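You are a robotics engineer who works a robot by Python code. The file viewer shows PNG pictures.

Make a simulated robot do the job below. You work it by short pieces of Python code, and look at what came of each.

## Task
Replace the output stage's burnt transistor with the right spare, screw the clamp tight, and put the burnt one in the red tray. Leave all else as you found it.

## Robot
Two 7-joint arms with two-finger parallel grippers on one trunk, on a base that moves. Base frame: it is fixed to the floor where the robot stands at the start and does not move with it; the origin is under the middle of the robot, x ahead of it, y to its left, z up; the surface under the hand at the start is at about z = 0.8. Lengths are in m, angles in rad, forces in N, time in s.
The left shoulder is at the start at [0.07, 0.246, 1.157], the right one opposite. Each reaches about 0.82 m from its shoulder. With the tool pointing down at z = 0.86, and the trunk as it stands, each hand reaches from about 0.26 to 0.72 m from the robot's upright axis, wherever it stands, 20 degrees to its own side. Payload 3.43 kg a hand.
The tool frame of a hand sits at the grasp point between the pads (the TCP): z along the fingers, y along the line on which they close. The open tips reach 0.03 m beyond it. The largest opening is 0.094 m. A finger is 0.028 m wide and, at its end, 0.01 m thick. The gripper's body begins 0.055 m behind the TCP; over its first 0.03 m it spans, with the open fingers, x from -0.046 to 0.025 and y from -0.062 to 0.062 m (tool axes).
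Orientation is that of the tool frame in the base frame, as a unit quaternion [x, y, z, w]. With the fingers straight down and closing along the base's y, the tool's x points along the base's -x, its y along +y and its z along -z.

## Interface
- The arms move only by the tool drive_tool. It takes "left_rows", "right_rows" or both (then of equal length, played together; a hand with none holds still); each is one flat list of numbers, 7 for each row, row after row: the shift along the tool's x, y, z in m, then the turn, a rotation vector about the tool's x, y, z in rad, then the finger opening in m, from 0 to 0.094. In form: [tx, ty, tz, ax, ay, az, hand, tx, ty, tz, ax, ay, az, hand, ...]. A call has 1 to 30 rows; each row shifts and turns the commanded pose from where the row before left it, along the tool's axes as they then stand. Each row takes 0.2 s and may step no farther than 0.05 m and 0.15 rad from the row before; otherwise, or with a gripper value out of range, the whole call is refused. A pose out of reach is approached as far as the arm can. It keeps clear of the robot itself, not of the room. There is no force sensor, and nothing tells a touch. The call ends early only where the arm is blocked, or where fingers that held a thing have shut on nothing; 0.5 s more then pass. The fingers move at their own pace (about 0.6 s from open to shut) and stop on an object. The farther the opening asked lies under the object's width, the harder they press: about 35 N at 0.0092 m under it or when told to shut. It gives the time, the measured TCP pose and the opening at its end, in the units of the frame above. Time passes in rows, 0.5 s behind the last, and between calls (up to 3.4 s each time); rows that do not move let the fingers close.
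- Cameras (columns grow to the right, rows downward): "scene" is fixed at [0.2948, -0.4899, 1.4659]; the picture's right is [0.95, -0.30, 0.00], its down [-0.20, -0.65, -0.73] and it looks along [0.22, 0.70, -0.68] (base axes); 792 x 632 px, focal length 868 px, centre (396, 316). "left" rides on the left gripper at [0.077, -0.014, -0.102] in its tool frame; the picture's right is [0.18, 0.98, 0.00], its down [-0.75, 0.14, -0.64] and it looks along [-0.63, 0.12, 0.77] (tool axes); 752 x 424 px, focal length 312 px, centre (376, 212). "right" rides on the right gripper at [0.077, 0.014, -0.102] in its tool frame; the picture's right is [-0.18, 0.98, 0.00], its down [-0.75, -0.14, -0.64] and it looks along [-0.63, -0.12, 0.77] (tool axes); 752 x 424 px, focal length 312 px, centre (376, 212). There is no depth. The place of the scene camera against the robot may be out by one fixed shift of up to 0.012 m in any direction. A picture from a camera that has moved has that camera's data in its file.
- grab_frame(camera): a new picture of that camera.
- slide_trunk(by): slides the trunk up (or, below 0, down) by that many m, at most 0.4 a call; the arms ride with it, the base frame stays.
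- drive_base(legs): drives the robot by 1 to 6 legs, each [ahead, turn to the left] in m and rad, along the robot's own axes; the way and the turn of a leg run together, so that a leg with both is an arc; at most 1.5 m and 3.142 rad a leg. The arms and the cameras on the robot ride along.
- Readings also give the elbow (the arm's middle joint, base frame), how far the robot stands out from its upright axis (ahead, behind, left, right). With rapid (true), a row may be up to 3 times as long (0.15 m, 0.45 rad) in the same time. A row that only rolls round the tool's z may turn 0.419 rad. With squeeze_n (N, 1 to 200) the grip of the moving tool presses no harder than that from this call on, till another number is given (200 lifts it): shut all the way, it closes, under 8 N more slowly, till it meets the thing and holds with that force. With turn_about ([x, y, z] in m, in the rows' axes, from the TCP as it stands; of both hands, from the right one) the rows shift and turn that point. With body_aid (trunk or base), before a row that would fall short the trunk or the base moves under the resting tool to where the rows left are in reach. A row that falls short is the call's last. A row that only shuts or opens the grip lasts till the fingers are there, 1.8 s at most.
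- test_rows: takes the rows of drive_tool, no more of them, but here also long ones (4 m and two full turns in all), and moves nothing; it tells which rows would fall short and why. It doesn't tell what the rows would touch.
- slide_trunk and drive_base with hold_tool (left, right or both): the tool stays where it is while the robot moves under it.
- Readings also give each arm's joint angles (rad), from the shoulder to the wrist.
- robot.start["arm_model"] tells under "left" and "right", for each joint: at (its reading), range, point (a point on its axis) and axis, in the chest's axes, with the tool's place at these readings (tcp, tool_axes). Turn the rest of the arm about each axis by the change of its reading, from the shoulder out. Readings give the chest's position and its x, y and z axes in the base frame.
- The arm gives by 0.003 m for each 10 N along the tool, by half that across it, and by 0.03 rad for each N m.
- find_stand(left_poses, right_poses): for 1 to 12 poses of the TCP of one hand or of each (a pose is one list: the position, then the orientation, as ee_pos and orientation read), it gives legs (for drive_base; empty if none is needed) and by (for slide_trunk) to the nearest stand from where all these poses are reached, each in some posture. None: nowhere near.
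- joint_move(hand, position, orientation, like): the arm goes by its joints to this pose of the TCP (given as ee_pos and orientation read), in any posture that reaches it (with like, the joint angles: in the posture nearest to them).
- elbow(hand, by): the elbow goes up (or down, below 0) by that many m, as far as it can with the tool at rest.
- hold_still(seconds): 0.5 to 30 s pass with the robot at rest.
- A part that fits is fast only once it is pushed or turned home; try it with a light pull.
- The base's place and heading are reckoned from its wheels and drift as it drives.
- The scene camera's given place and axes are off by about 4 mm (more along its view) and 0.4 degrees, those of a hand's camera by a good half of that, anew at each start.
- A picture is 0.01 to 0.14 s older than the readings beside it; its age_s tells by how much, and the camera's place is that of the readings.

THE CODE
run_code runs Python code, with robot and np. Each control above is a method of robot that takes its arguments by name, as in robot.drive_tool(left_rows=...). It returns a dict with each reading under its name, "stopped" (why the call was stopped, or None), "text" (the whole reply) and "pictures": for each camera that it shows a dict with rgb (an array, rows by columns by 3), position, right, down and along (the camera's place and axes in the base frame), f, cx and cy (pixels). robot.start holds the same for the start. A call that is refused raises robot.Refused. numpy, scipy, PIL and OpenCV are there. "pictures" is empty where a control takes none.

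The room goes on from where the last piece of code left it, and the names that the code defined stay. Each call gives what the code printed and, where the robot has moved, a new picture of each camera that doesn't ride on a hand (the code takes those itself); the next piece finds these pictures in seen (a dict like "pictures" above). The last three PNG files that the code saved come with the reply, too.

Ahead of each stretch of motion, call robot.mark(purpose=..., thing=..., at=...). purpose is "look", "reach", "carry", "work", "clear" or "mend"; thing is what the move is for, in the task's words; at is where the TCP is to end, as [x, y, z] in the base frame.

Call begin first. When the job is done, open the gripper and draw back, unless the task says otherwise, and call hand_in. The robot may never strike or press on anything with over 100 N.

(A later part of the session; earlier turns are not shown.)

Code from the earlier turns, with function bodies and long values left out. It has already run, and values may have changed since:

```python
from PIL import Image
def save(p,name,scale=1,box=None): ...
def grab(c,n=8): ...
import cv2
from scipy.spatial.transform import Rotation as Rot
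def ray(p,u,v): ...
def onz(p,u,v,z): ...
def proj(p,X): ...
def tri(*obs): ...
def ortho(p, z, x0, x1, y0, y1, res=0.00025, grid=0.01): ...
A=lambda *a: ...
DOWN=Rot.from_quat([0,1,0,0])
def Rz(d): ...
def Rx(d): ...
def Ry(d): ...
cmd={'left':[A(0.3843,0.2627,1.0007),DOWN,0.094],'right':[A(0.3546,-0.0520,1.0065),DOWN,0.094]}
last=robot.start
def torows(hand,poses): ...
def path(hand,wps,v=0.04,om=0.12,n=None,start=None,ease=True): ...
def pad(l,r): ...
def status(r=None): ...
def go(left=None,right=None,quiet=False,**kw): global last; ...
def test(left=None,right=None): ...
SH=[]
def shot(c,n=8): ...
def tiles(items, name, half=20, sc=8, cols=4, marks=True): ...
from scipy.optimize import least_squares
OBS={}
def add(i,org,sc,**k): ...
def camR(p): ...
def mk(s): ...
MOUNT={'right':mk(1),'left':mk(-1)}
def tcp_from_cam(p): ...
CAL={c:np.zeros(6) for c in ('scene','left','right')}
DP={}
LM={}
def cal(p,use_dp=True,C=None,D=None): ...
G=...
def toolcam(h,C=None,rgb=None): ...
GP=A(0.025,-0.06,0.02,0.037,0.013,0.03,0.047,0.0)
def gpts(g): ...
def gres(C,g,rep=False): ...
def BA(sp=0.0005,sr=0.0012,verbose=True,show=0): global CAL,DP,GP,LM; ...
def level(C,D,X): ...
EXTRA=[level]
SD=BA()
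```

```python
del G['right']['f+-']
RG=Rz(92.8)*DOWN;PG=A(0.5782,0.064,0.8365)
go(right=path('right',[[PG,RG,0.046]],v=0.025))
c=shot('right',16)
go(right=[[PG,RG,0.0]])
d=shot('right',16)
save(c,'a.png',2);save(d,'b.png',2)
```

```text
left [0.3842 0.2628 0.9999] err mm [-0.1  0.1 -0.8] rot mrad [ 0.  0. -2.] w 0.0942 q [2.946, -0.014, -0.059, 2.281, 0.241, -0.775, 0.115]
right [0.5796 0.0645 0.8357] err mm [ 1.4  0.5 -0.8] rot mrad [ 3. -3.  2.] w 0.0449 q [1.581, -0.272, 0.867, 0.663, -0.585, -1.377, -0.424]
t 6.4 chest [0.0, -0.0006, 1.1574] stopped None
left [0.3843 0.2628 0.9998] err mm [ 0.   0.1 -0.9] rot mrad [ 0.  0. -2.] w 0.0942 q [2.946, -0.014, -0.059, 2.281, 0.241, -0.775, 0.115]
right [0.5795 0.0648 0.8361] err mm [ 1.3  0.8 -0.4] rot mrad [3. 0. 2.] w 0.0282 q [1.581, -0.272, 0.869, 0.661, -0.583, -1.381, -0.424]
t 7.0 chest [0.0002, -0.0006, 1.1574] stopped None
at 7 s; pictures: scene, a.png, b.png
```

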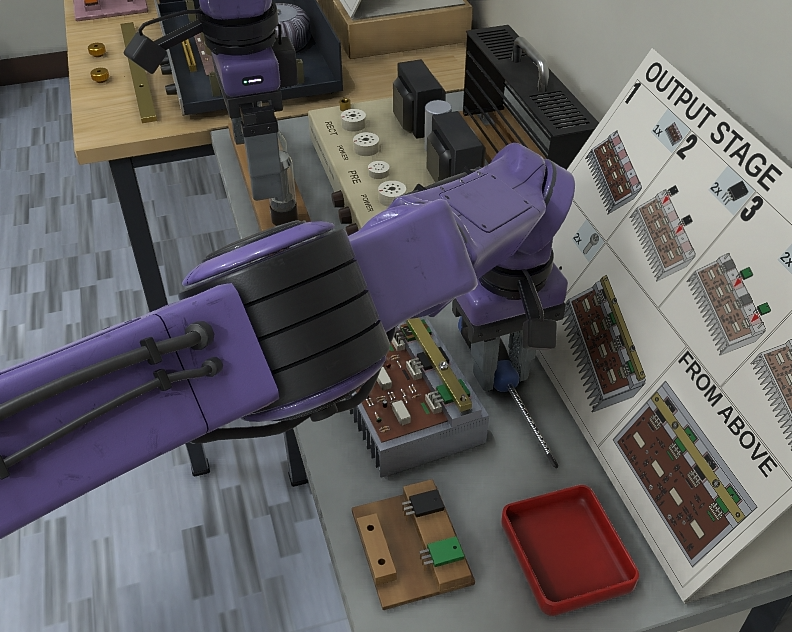

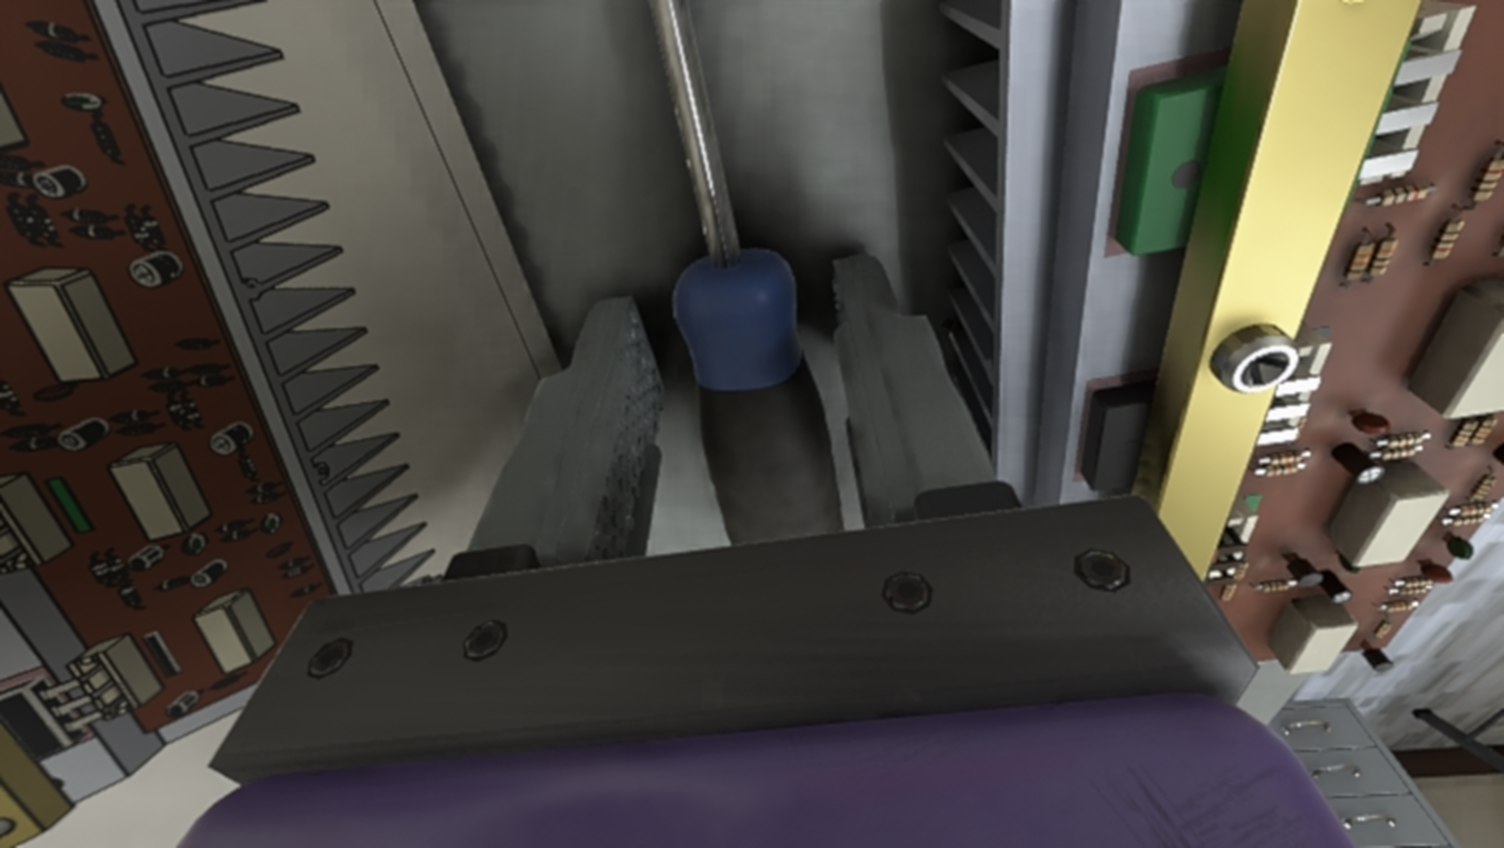

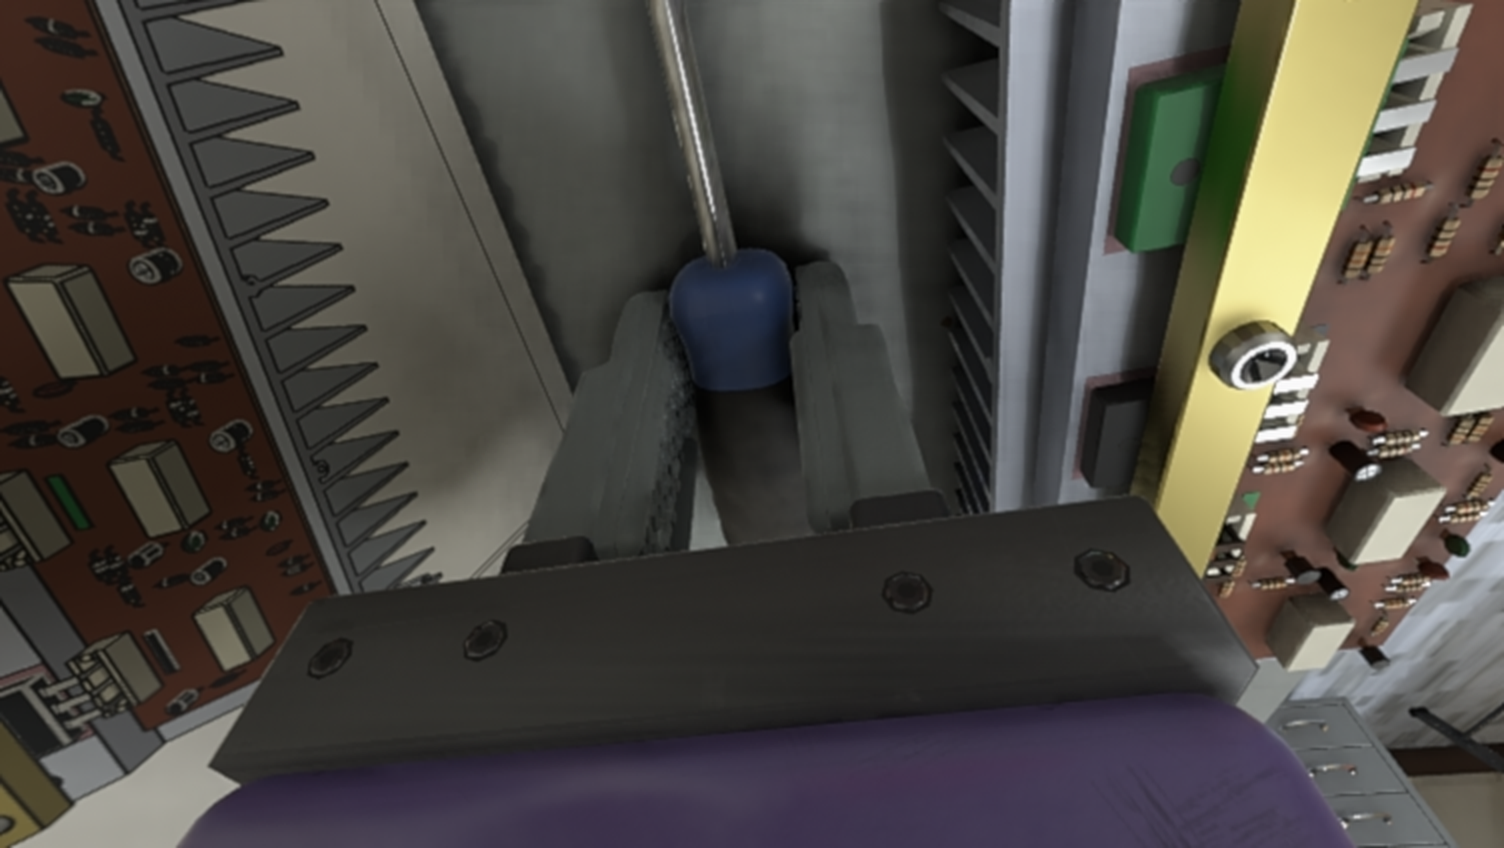

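```python
add(5,(0,0),2,screwR=(1262,367),capD=(1371,473),capE=(1338,594))
RH=Rx(86.1)*Rz(90)*DOWN;PH=A(0.4993,0.107,1.02)
pr=path('right',[[A(0.578,0.064,0.89),RG,0],[A(0.555,0.08,0.987),Rx(40)*Rz(91)*DOWN,0],[PH,RH,0]],v=0.03)
pl=path('left',[[A(0.425,0.225,1.12),Rz(-95)*DOWN,0.075],[A(0.4993,0.129,1.15),Rz(-179.9)*DOWN,0.056]],n=25)
print(len(pr),len(pl))
test(left=pl,right=pr)
```

```text
18 25
left hand would fall short: row 3, 4, 5, 6, 7, 8, 9, 10 (row 3: the arm would meet the robot's body; short by 0.01 m and 0.105 rad; another posture of the arm reaches the last pose; with body_aid the robot looks for a place from which the rows are in reach)
at 7 s; pictures: scene
```

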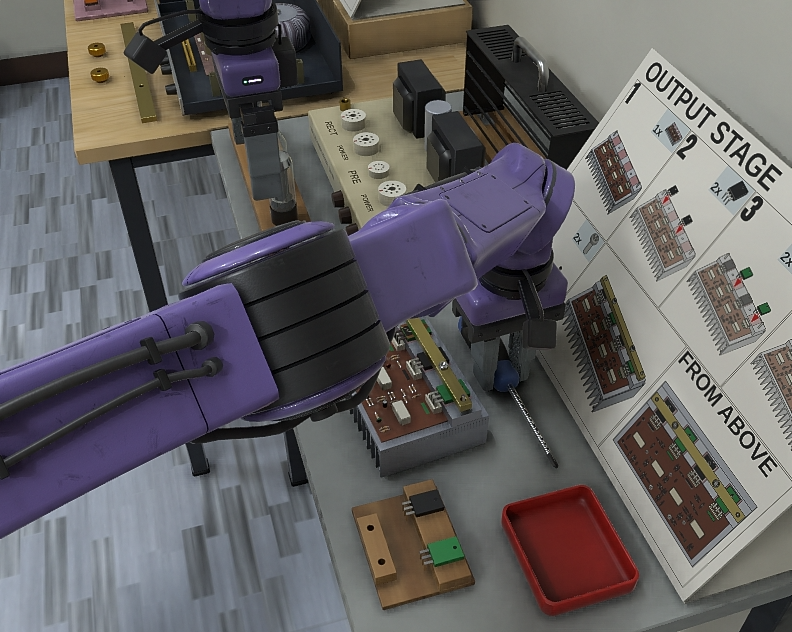

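```python
pl=path('left',[[A(0.455,0.255,1.03),Rz(-50)*DOWN,0.085],[A(0.49,0.215,1.125),Rz(-120)*DOWN,0.07],[A(0.4993,0.129,1.15),Rz(-179.9)*DOWN,0.056]],n=25)
test(left=pl,right=pr)
```

```text
every row is in reach
at 7 s; pictures: scene
```

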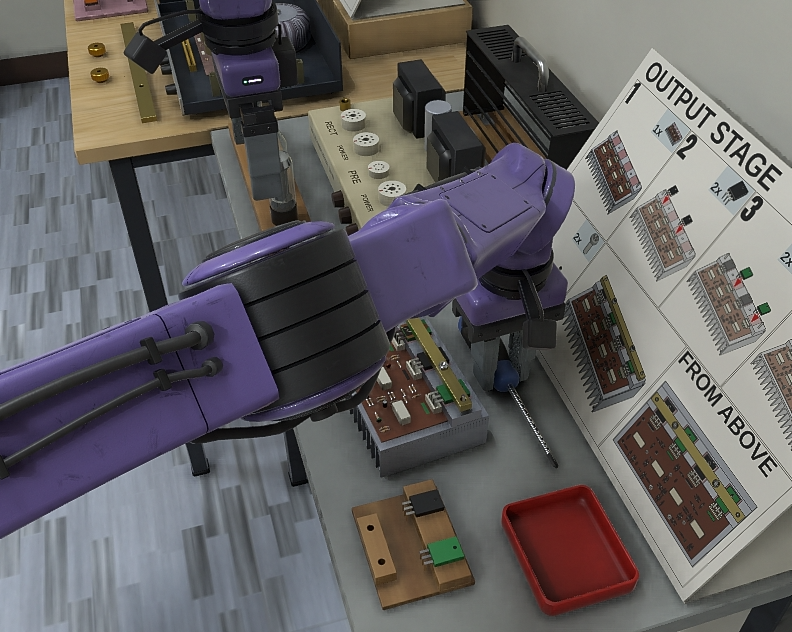

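```python
robot.mark(purpose='carry',thing='screwdriver',at=[float(x) for x in PH])
go(left=pl,right=pr)
s=shot('scene');l=shot('left',16);r=shot('right',16)
print(s['id'],l['id'],r['id'])
save(l,'a.png',2);save(r,'b.png',2)
```

```text
left [0.501  0.1287 1.1515] err mm [ 1.7 -0.3  1.5] rot mrad [6. 2. 4.] w 0.0565 q [2.552, 0.394, 0.796, 1.576, -0.169, -1.691, -1.888]
right [0.4995 0.1068 1.0199] err mm [ 0.2 -0.2 -0.1] rot mrad [-2.  2.  2.] w 0.0282 q [1.117, 0.508, 1.785, 1.609, -0.377, -0.606, -1.293]
t 12.6 chest [-0.0002, 0.0007, 1.1556] stopped None
7 8 9
at 13 s; pictures: scene, a.png, b.png
```

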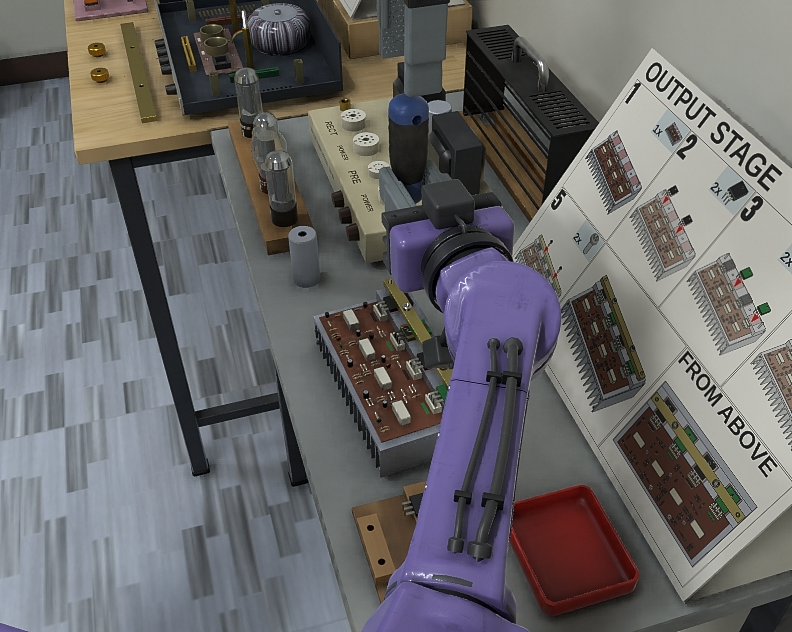

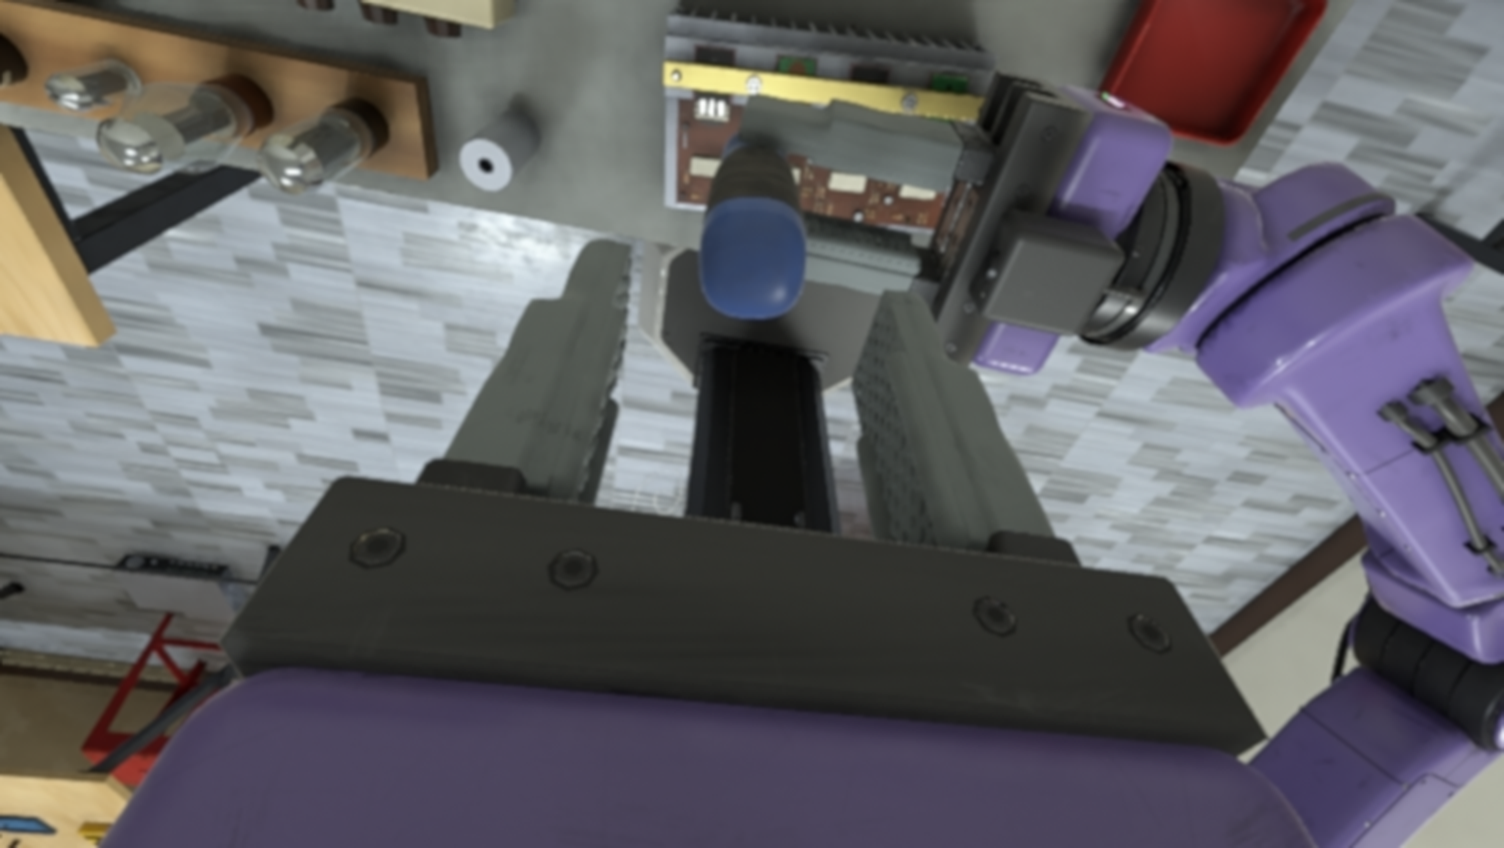

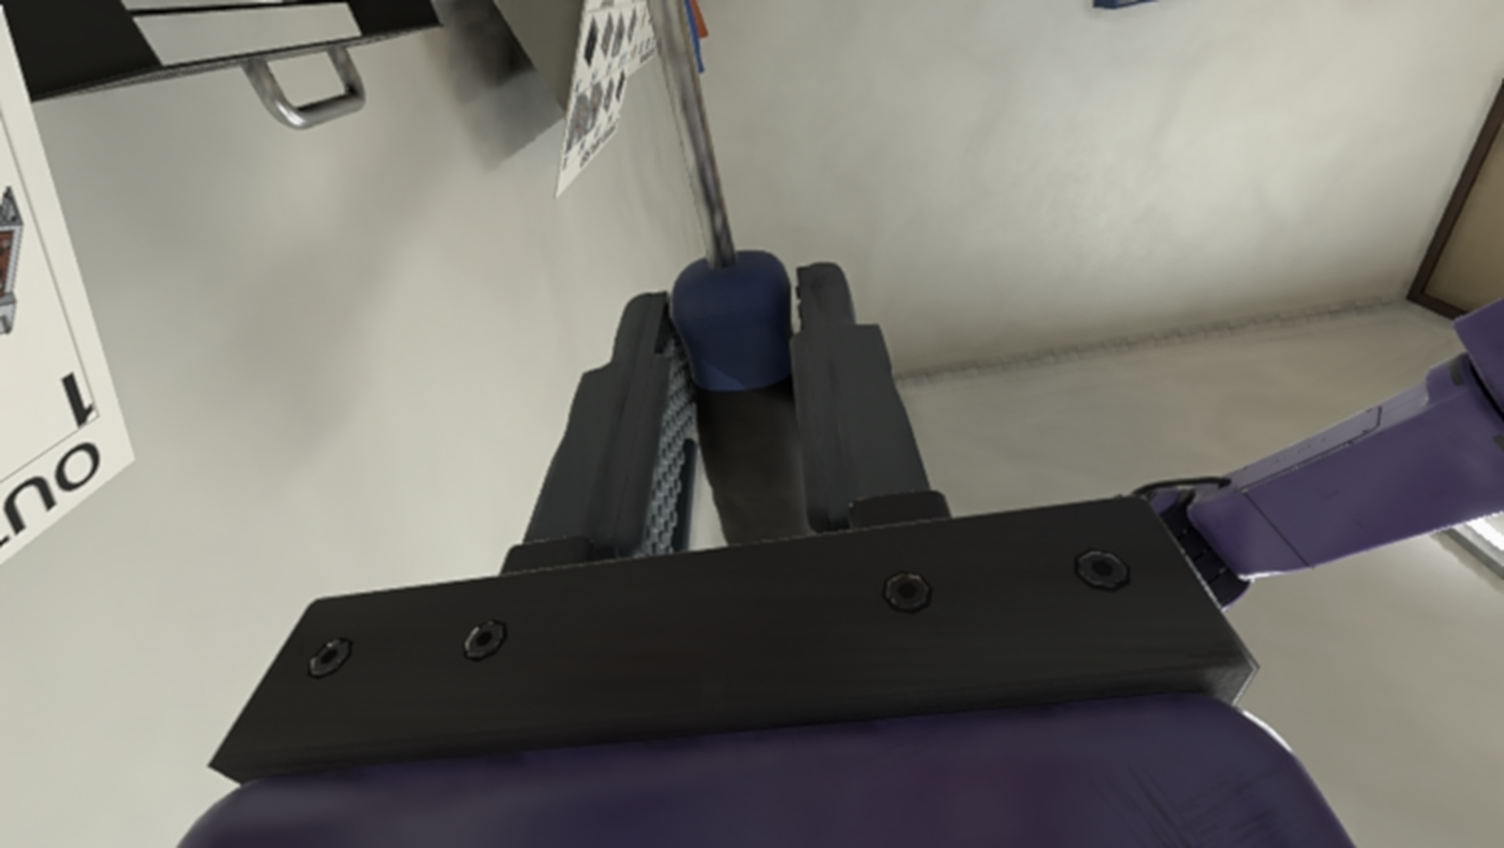

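```python
add(8,(0,0),2,stand=(485.5,165),screwL=(754,85),screwR=(910,102.5))
add(7,(0,0),1,stand=(303,234.5))
def overlay(p,pts,name,box,sc,lines=()):
    im=Image.fromarray(p['rgb']).crop(box);im=np.array(im.resize((im.width*sc,im.height*sc),Image.LANCZOS))
    f=lambda X:(proj(p,np.array(X))-box[:2])*sc
    for X in pts:
        u,v=f(X);cv2.drawMarker(im,(int(u),int(v)),(255,0,255),cv2.MARKER_CROSS,10,1)
    for Ls in lines: cv2.polylines(im,[f(Ls).astype(np.int32)],False,(0,255,255),1)
    if name: save(im,name)
    return im
def circ(c,r,n=40): t=np.linspace(0,2*np.pi,n);return c+r*np.c_[np.cos(t),np.sin(t),0*t]
ax=A(0.4993,0.129,0)
rings=[circ(ax+A(0,0,z),r) for z,r in ((1.084,0.0155),(1.06,0.016),(1.04,0.015))]
overlay(cal(l),[LM[n] for n in LM]+[ax+A(0,0,1.1)],'a.png',(220,0,520,200),5,rings)
overlay(cal(s),[LM[n] for n in LM]+[ax+A(0,0,1.1)],'b.png',(280,30,480,330),4,rings)
overlay(cal(r),[ax+A(0,0,1.0)],'c.png',(280,0,480,280),4,[[ax+A(0,0,0.94),ax+A(0,0,1.1)]])
```

```text
at 13 s; pictures: a.png, b.png, c.png
```

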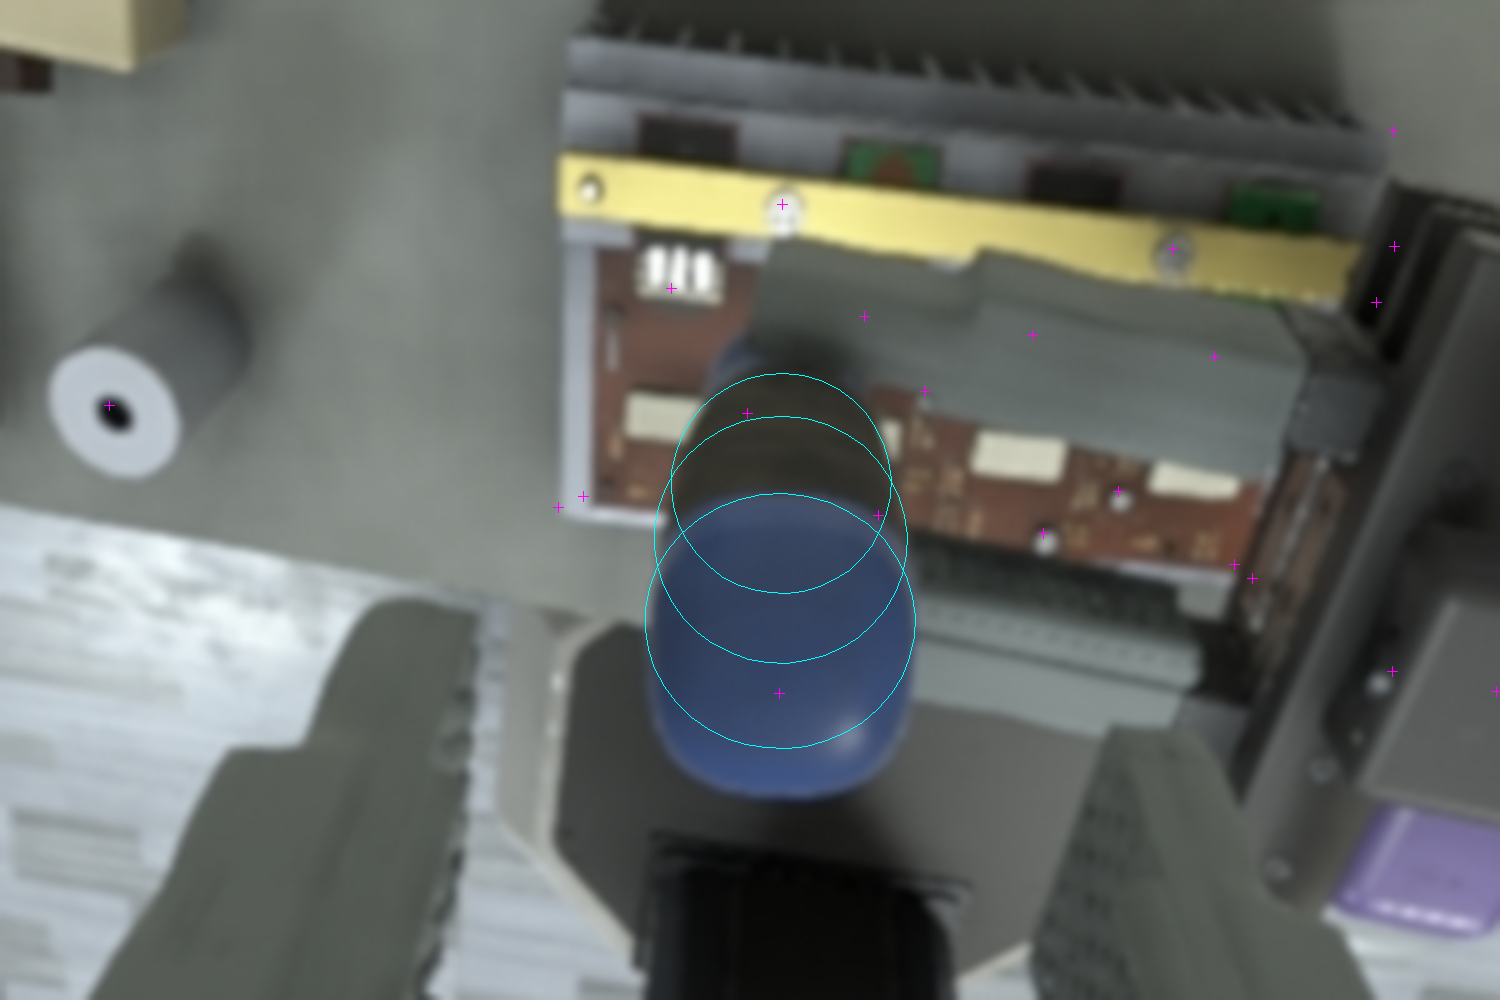

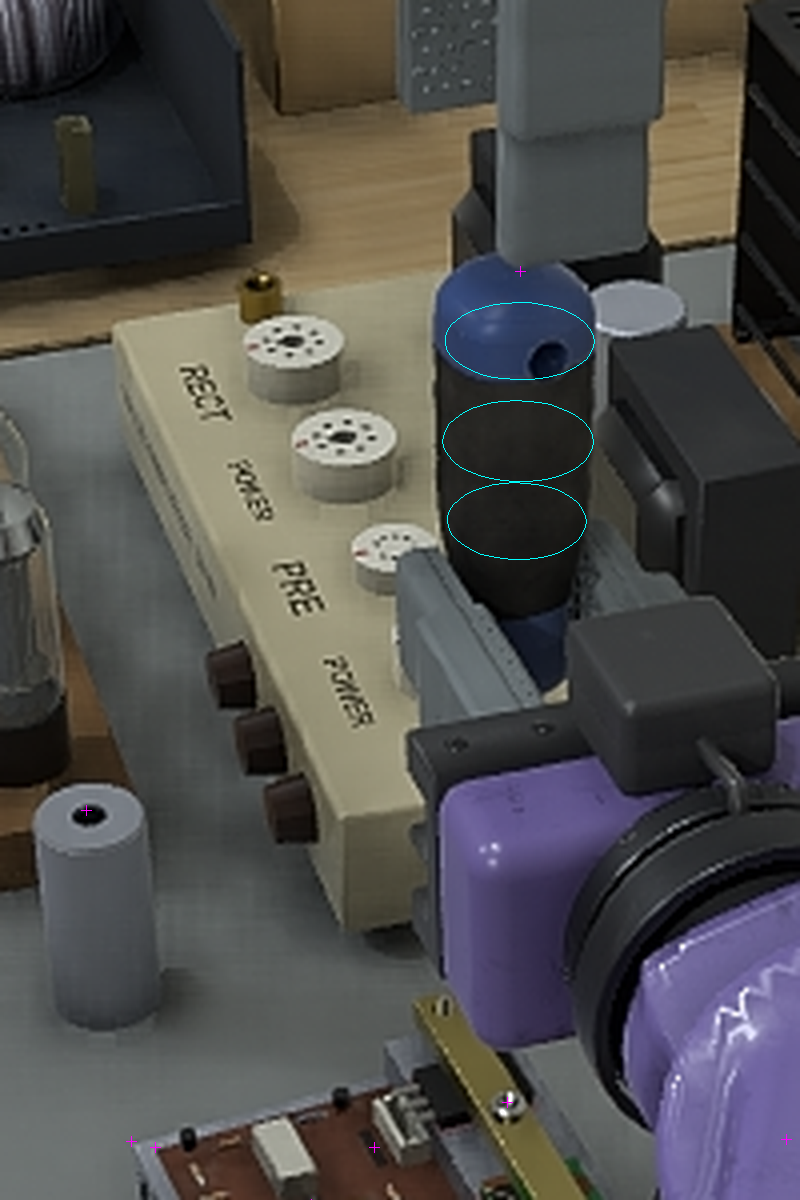

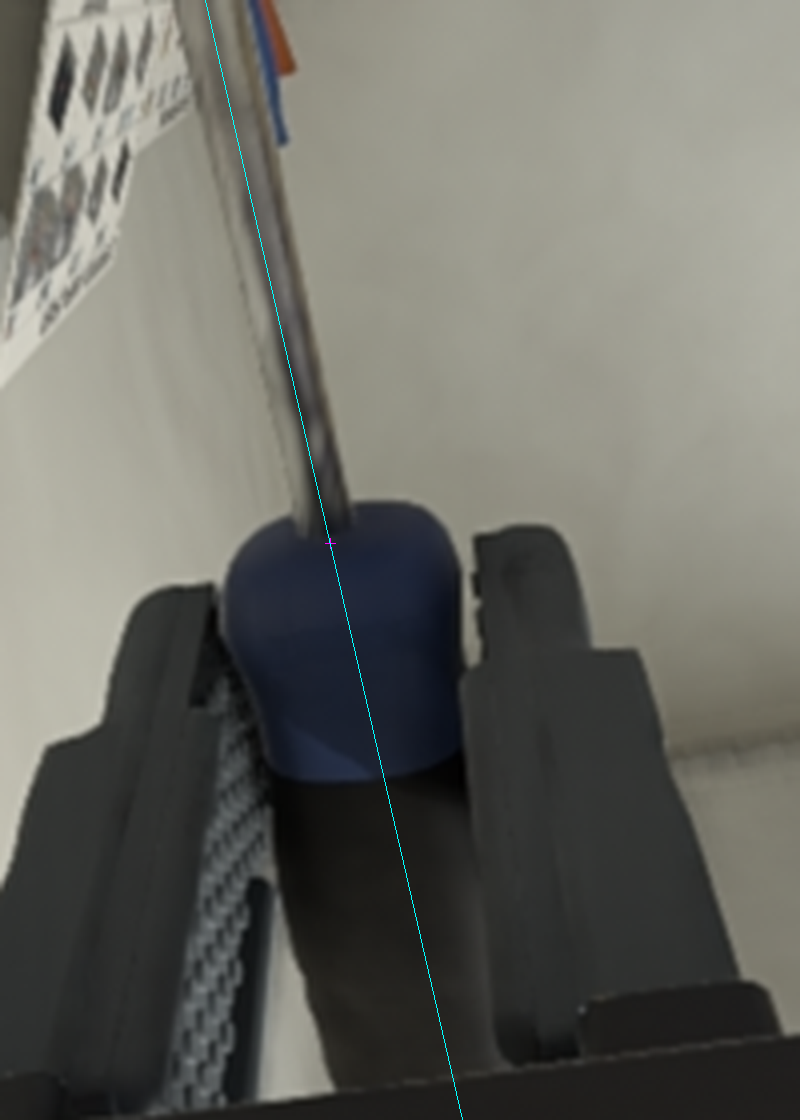

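```python
add(8,(220,0),5,stand=(114,414),screwL=(784,212),screwR=(1174,257),capA=(1046,543),capC=(1121,500),hsNL=(562,517),pcbNL=(591,505))
add(7,(280,30),4,stand=(89,815),screwL=(507,1103),hsNL=(133,1145),bm1=(374,1147))
SD=BA(show=5)
def truepose(p):
    e,q=tcp_from_cam(p);d=DP.get(p['id'],np.zeros(6));dr=Rot.from_rotvec(d[3:])
    return p['position']+d[:3]+dr.apply(e-p['position']),dr*q
def rep(p):
    e,q=truepose(p);c=p['cmd'][p['cam']];print(p['id'],p['cam'],'true-cmd',((e-c[0])*1e3).round(1),((q*c[1].inv()).as_rotvec()*1e3).round(1))
for i in DP: rep(SH[i])
PL=A(0.4987,0.129,1.0715);RL=Rz(-179.9)*DOWN
robot.mark(purpose='reach',thing='screwdriver',at=[float(x) for x in PL])
go(left=path('left',[[PL,RL,0.046]],v=0.025))
s=shot('scene');l=shot('left',16)
save(l,'a.png',2)
overlay(cal(s),[PL+A(x,y,-0.03) for x in (-.014,.014) for y in (-.023,.023)],'b.png',(330,0,500,250),5,rings)
```

```text
5 right rms 0.28 [] [ 0.1 -0.  -0.   0.5  0.1 -0.3]
7 scene rms 0.20 [] 
8 left rms 0.25 [] [ 0.1  0.2 -0.2  0.5 -0.7 -0.5]
scene [ 0.9 -2.2 12.7 -6.9 -1.5 -1. ] +- [2.  2.3 2.1 2.6 2.4 1.9]
left [ 0.   0.4  0.4 -1.7  0.9 -0.4] +- [0.2 0.5 0.9 1.7 1.3 1. ]
right [ 2.3 -1.6  0.5  2.9  0.8  5.1] +- [0.2 0.5 0.9 1.7 1.4 1. ]
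1 left true-cmd [ 0.4  0.8 -0.1] [ 1.2 -0.2 -0.8]
2 right true-cmd [-0.   0.3 -0.4] [-0.4  0.7  0.4]
3 right true-cmd [-0.8 -0.1 -0.1] [-2.3  3.4  2.3]
4 right true-cmd [-0.7  0.5 -2. ] [-2.1 -1.1  1.4]
5 right true-cmd [ 0.3  0.9 -1.9] [ 1.1 -5.4  1.6]
8 left true-cmd [0.7 0.7 1.1] [4.  1.  3.8]
left [0.4972 0.1294 1.0702] err mm [-1.5  0.4 -1.3] rot mrad [ 4. -4.  4.] w 0.0459 q [2.464, 0.419, 0.749, 1.714, -0.368, -1.447, -1.918]
right [0.4994 0.1067 1.02  ] err mm [ 0.1 -0.3  0. ] rot mrad [-1.  1.  5.] w 0.0282 q [1.117, 0.508, 1.785, 1.609, -0.377, -0.606, -1.293]
t 14.2 chest [-0.0003, 0.0006, 1.1556] stopped None
at 14 s; pictures: scene, a.png, b.png
```

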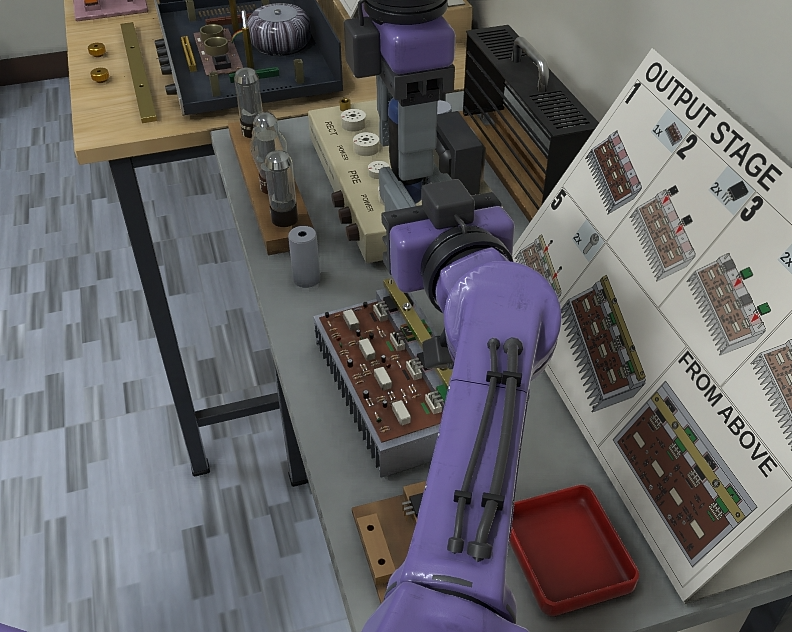

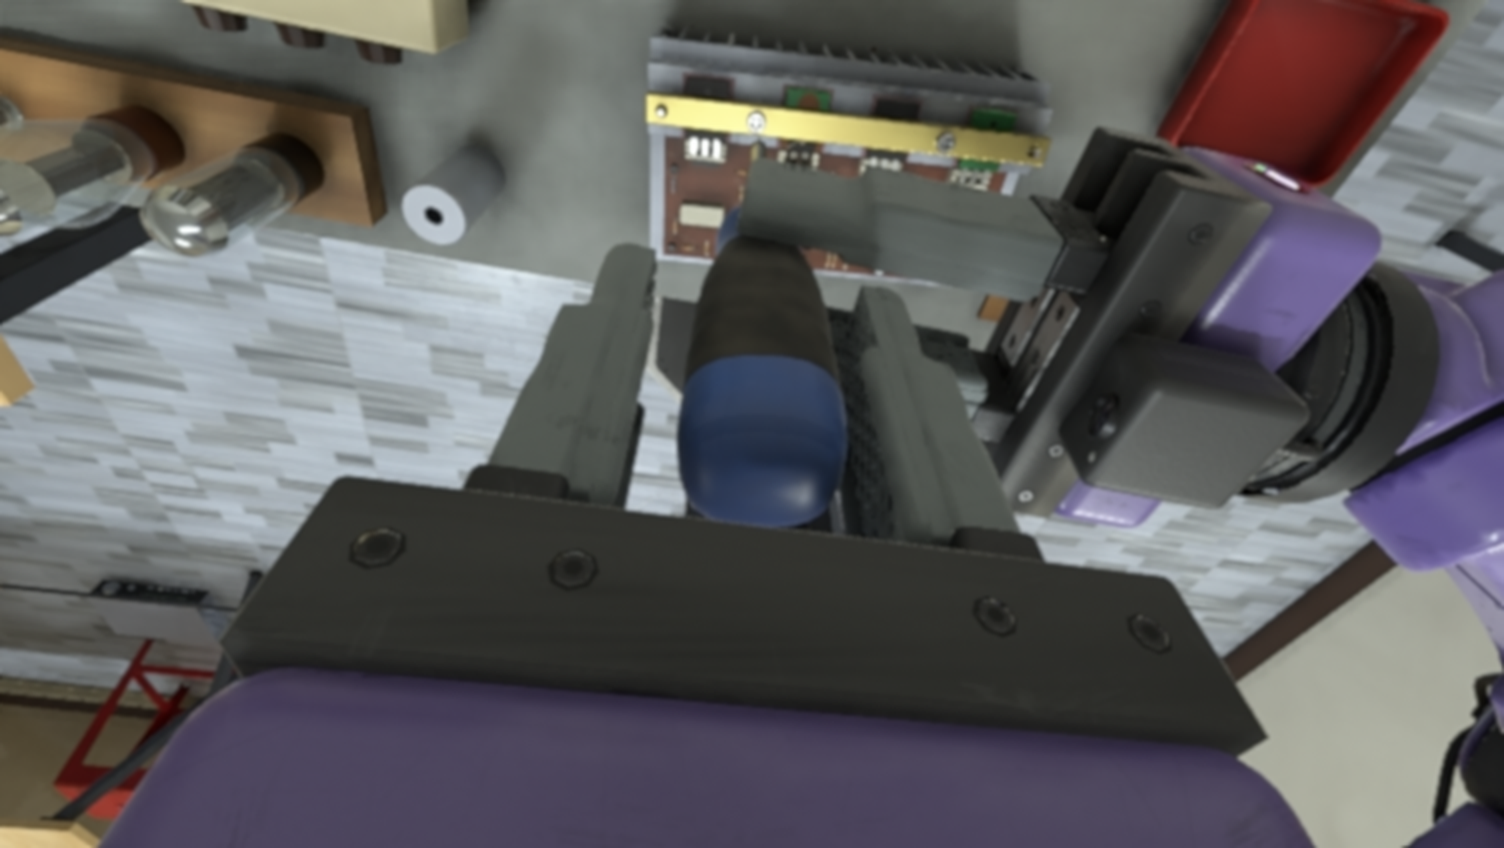

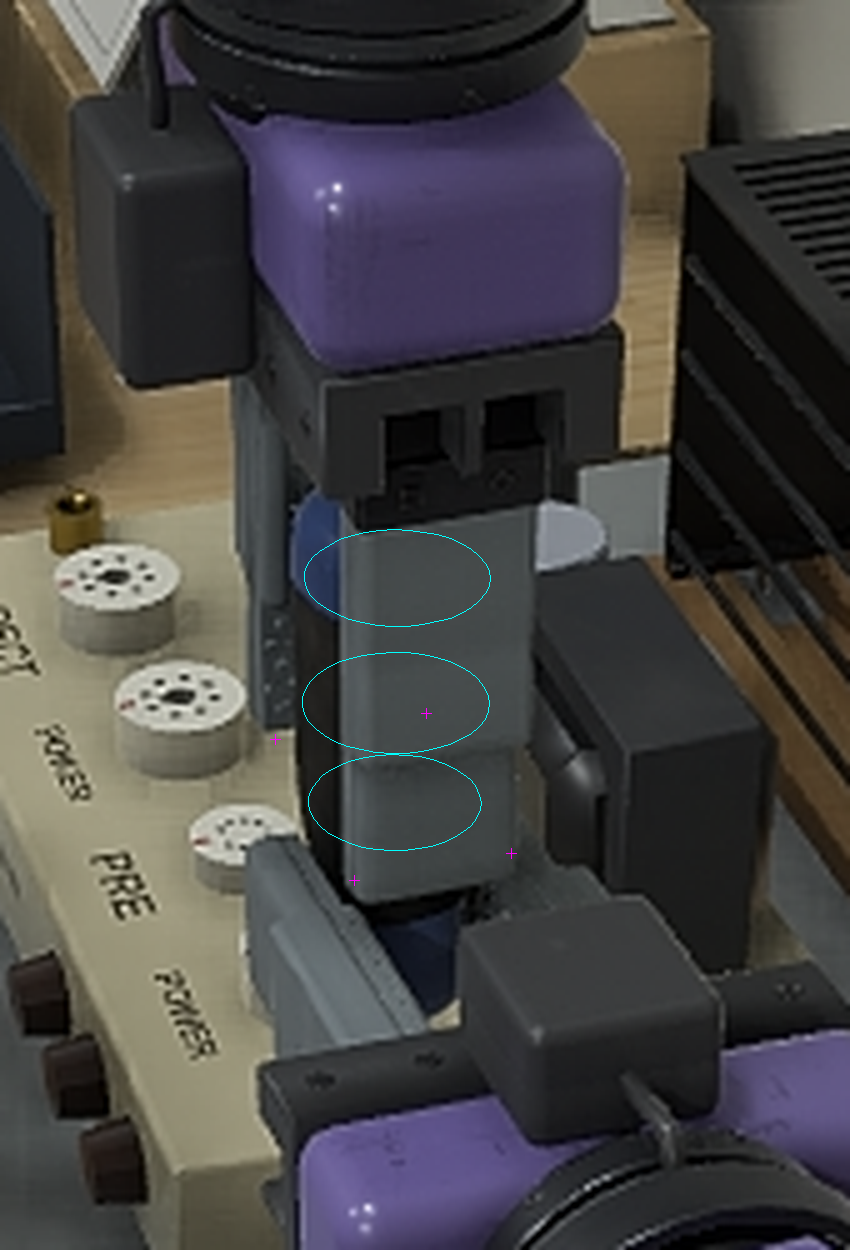

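```python
rep(l)
e5,q5=truepose(SH[6]);e9,q9=truepose(SH[9])
tipR=q5.inv().apply(LM['tip']-e5);jnR=q5.inv().apply(LM['jn']-e5)
print('in right tool',tipR,jnR)
el,ql=truepose(l)
for X in (tipR,jnR): W=e9+q9.apply(X);print(W,ql.inv().apply(W-el))
tc=toolcam('left',rgb=l['rgb'])
overlay(tc,[A(0,0,z) for z in (0.174,0.16,-0.03)],'a.png',(320,40,440,130),12,[[A(0,0,0.13),A(0,0,-0.03)]])
overlay(tc,[A(0,0,z) for z in (0.174,0.16,-0.03)],'b.png',(290,100,470,280),6,[circ(A(0,0,z),0.016) for z in (-0.013,0.01)])
```

```text
11 left true-cmd [-1.1  2.1 -1.6] [ 2.9 -3.5  4.7]
in right tool [ 0.1244 -0.0001  0.0297] [0.0212 0.0008 0.0228]
[0.4988 0.1277 0.8937] [0.0006 0.0039 0.1762]
[0.4984 0.1282 0.9971] [0.0006 0.0031 0.0728]
at 14 s; pictures: a.png, b.png
```

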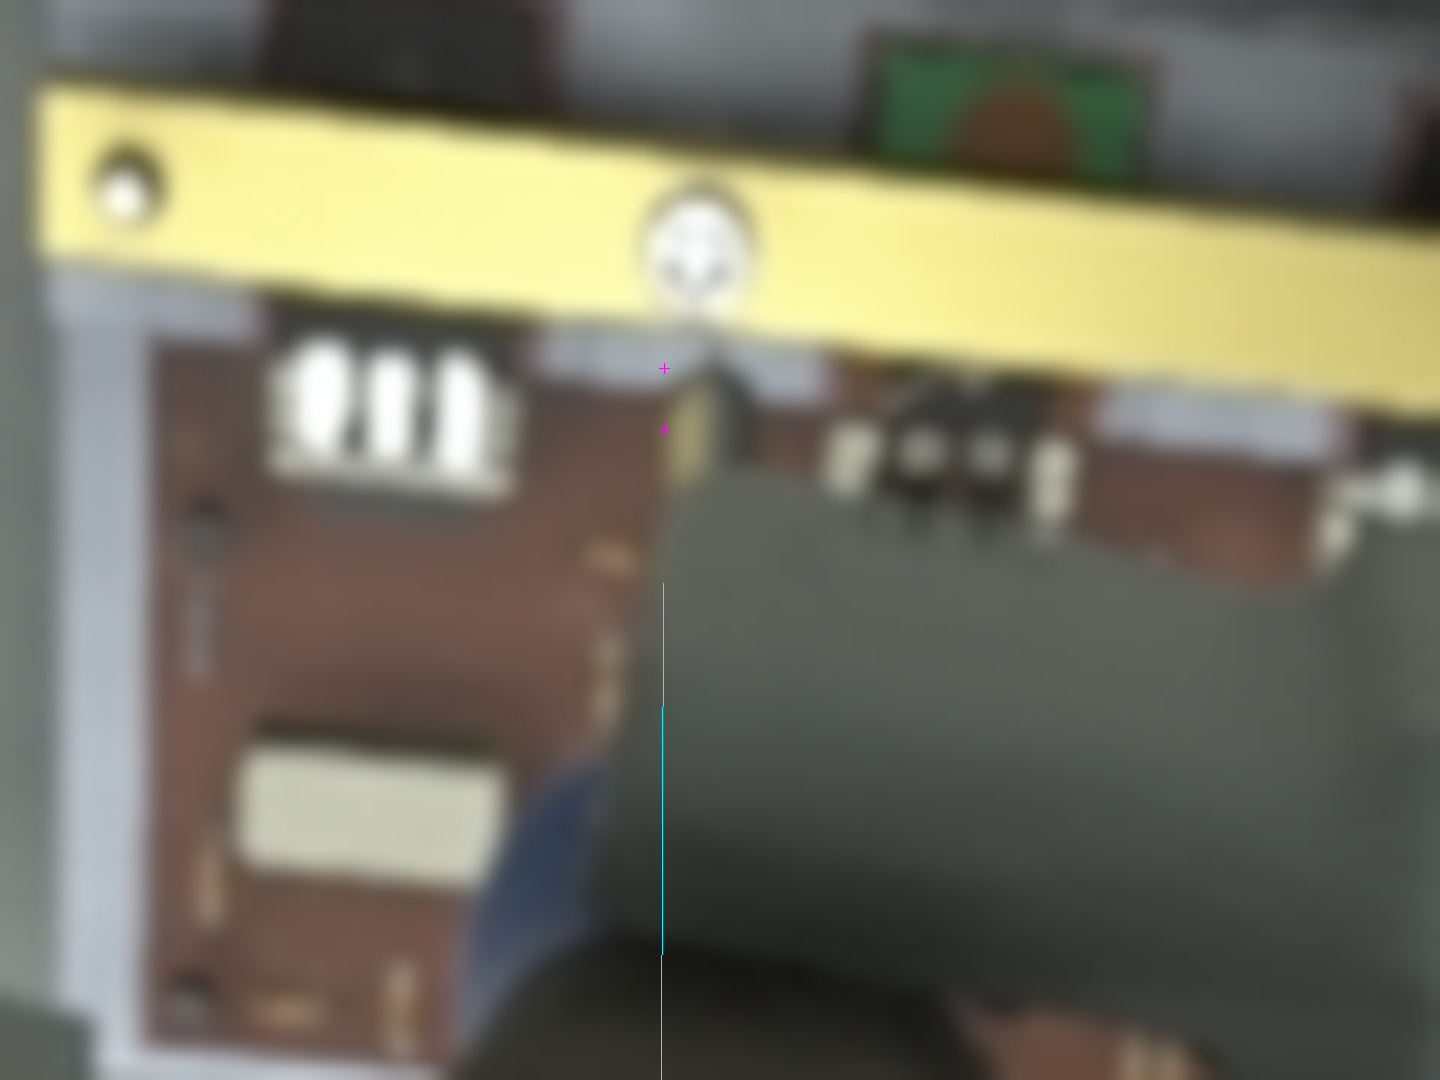

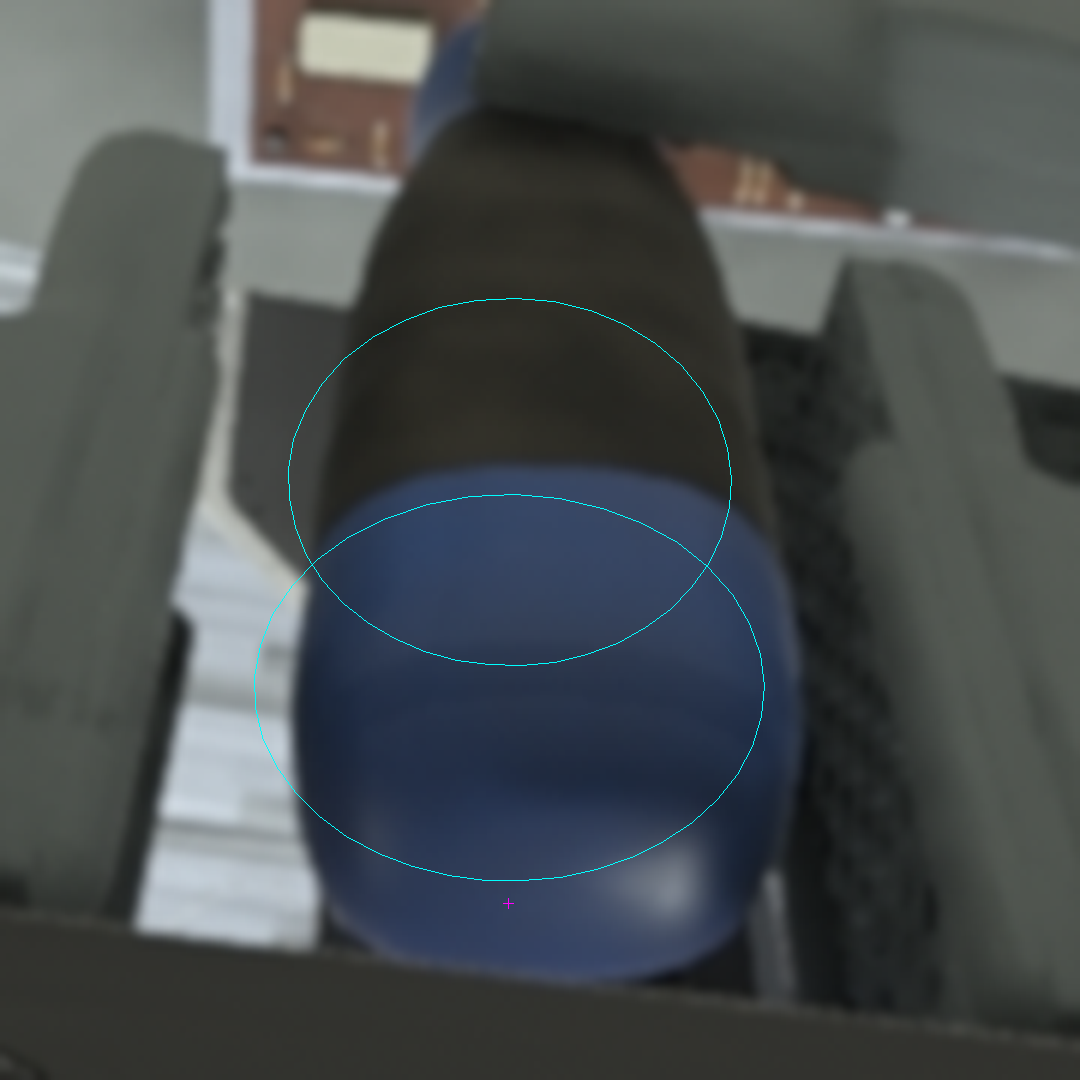

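```python
PL=PL+A(0.0007,-0.0023,0);RL=Rx(-0.25)*RL
go(left=[[PL,RL,0.046],[PL,RL,0.040],[PL,RL,0.0]])
l1=shot('left',8)
HO={h:list(cmd[h]) for h in cmd}
assert 0.027<last['left_width']<0.036
RW=Rx(60)*Rz(90)*DOWN
def watch(s): return s+A(0,-0.064,0.089)
robot.mark(purpose='clear',thing='screwdriver',at=[float(x) for x in watch(LM['screwL'])])
pr=[[PH,RH,0.06]]+path('right',[[PH+A(0,-0.035,-0.012),Rx(80)*Rz(90)*DOWN,0.07],[watch(LM['screwL']),RW,0.07]],v=0.02,om=0.08,start=[PH,RH,0.06])
for q,s_,w in pr: print(q,q+s_.apply(A(0.077,0.014,-0.102)),q+s_.apply(A(0.11,0.014,-0.115)))
test(right=pr)
```

```text
left [0.5012 0.1275 1.07  ] err mm [ 1.8  0.8 -1.5] rot mrad [ 0. -4.  8.] w 0.0302 q [2.456, 0.415, 0.752, 1.702, -0.36, -1.447, -1.92]
right [0.4997 0.1067 1.0198] err mm [ 0.4 -0.3 -0.2] rot mrad [-2.  4. -2.] w 0.0282 q [1.117, 0.51, 1.784, 1.613, -0.382, -0.593, -1.293]
t 15.3 chest [-0.0002, 0.0006, 1.1556] stopped None
[0.4993 0.107  1.02  ] [ 0.4853 -0.      0.9501] [ 0.4853 -0.0152  0.9181]
[0.4993 0.098  1.0181] [ 0.4853 -0.0105  0.9505] [ 0.4853 -0.0264  0.9187]
[0.4993 0.0812 1.0136] [ 0.4853 -0.03    0.9506] [ 0.4853 -0.0472  0.9196]
[0.4993 0.0718 1.0076] [ 0.4853 -0.0422  0.9499] [ 0.4853 -0.0609  0.9198]
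[0.4993 0.0695 1.0006] [ 0.4853 -0.0481  0.9503] [ 0.4853 -0.0686  0.9214]
[0.4992 0.0676 0.9924] [ 0.4852 -0.0529  0.9499] [ 0.4852 -0.0752  0.9224]
[0.4992 0.0663 0.9833] [ 0.4852 -0.0567  0.9486] [ 0.4852 -0.0808  0.9225]
[0.4991 0.0655 0.9731] [ 0.4851 -0.0595  0.9463] [ 0.4851 -0.0852  0.9219]
[0.499  0.0651 0.9628] [ 0.485  -0.0612  0.9434] [ 0.485  -0.0883  0.9206]
[0.499  0.0651 0.9574] [ 0.485  -0.0618  0.9417] [ 0.485  -0.0895  0.9196]
every row is in reach
at 15 s; pictures: scene
```

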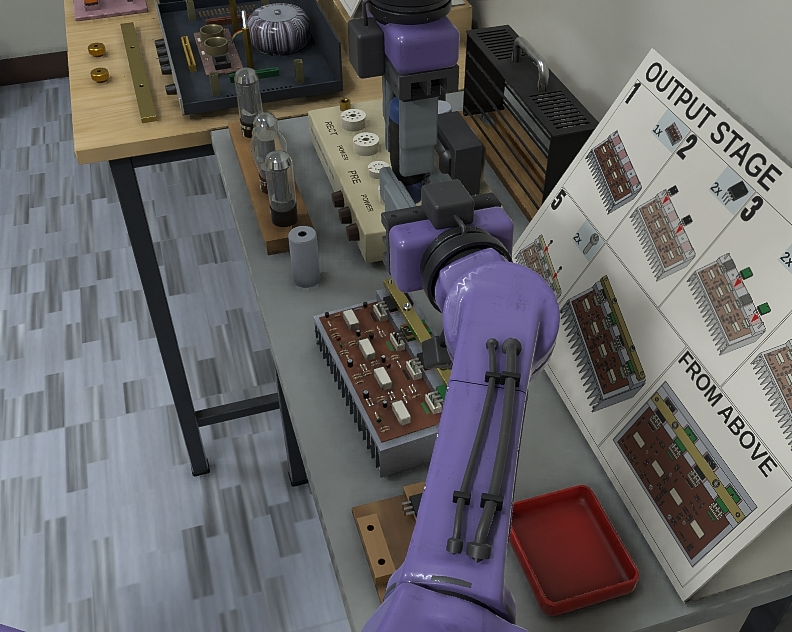

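```python
go(right=pr)
s=shot('scene');l=shot('left',16);r=shot('right',16);print(s['id'],l['id'],r['id'])
rep(l1);rep(l);rep(r)
save(r,'a.png',2)
im1=overlay(toolcam('left',rgb=l1['rgb']),[A(0,0,z) for z in (0.176,0.073)],None,(340,40,420,130),9)
im2=overlay(toolcam('left',rgb=l['rgb']),[A(0,0,z) for z in (0.176,0.073)],None,(340,40,420,130),9)
save(np.hstack([im1,im2]),'b.png')
overlay(cal(r),[LM[n] for n in LM],'c.png',(260,0,560,200),5);
```

```text
left [0.5012 0.1276 1.0697] err mm [ 1.8  0.9 -1.8] rot mrad [0. 0. 4.] w 0.0302 q [2.454, 0.417, 0.754, 1.702, -0.361, -1.447, -1.925]
right [0.4987 0.0643 0.9565] err mm [-0.3 -0.8 -0.9] rot mrad [-0. -3.  3.] w 0.0697 q [1.499, 0.569, 1.37, 1.662, -0.6, -0.6, -0.927]
t 18.1 chest [-0.0003, 0.0006, 1.1556] stopped None
13 14 15
12 left true-cmd [ 0.5  2.2 -1. ] [-1.1 -0.5  9.7]
14 left true-cmd [-0.6  1.3 -1.2] [-2.6  0.2  5.8]
15 right true-cmd [ 0.4 -0.1 -1.2] [ 1.7 -2.5  1.7]
at 18 s; pictures: scene, a.png, b.png, c.png
```

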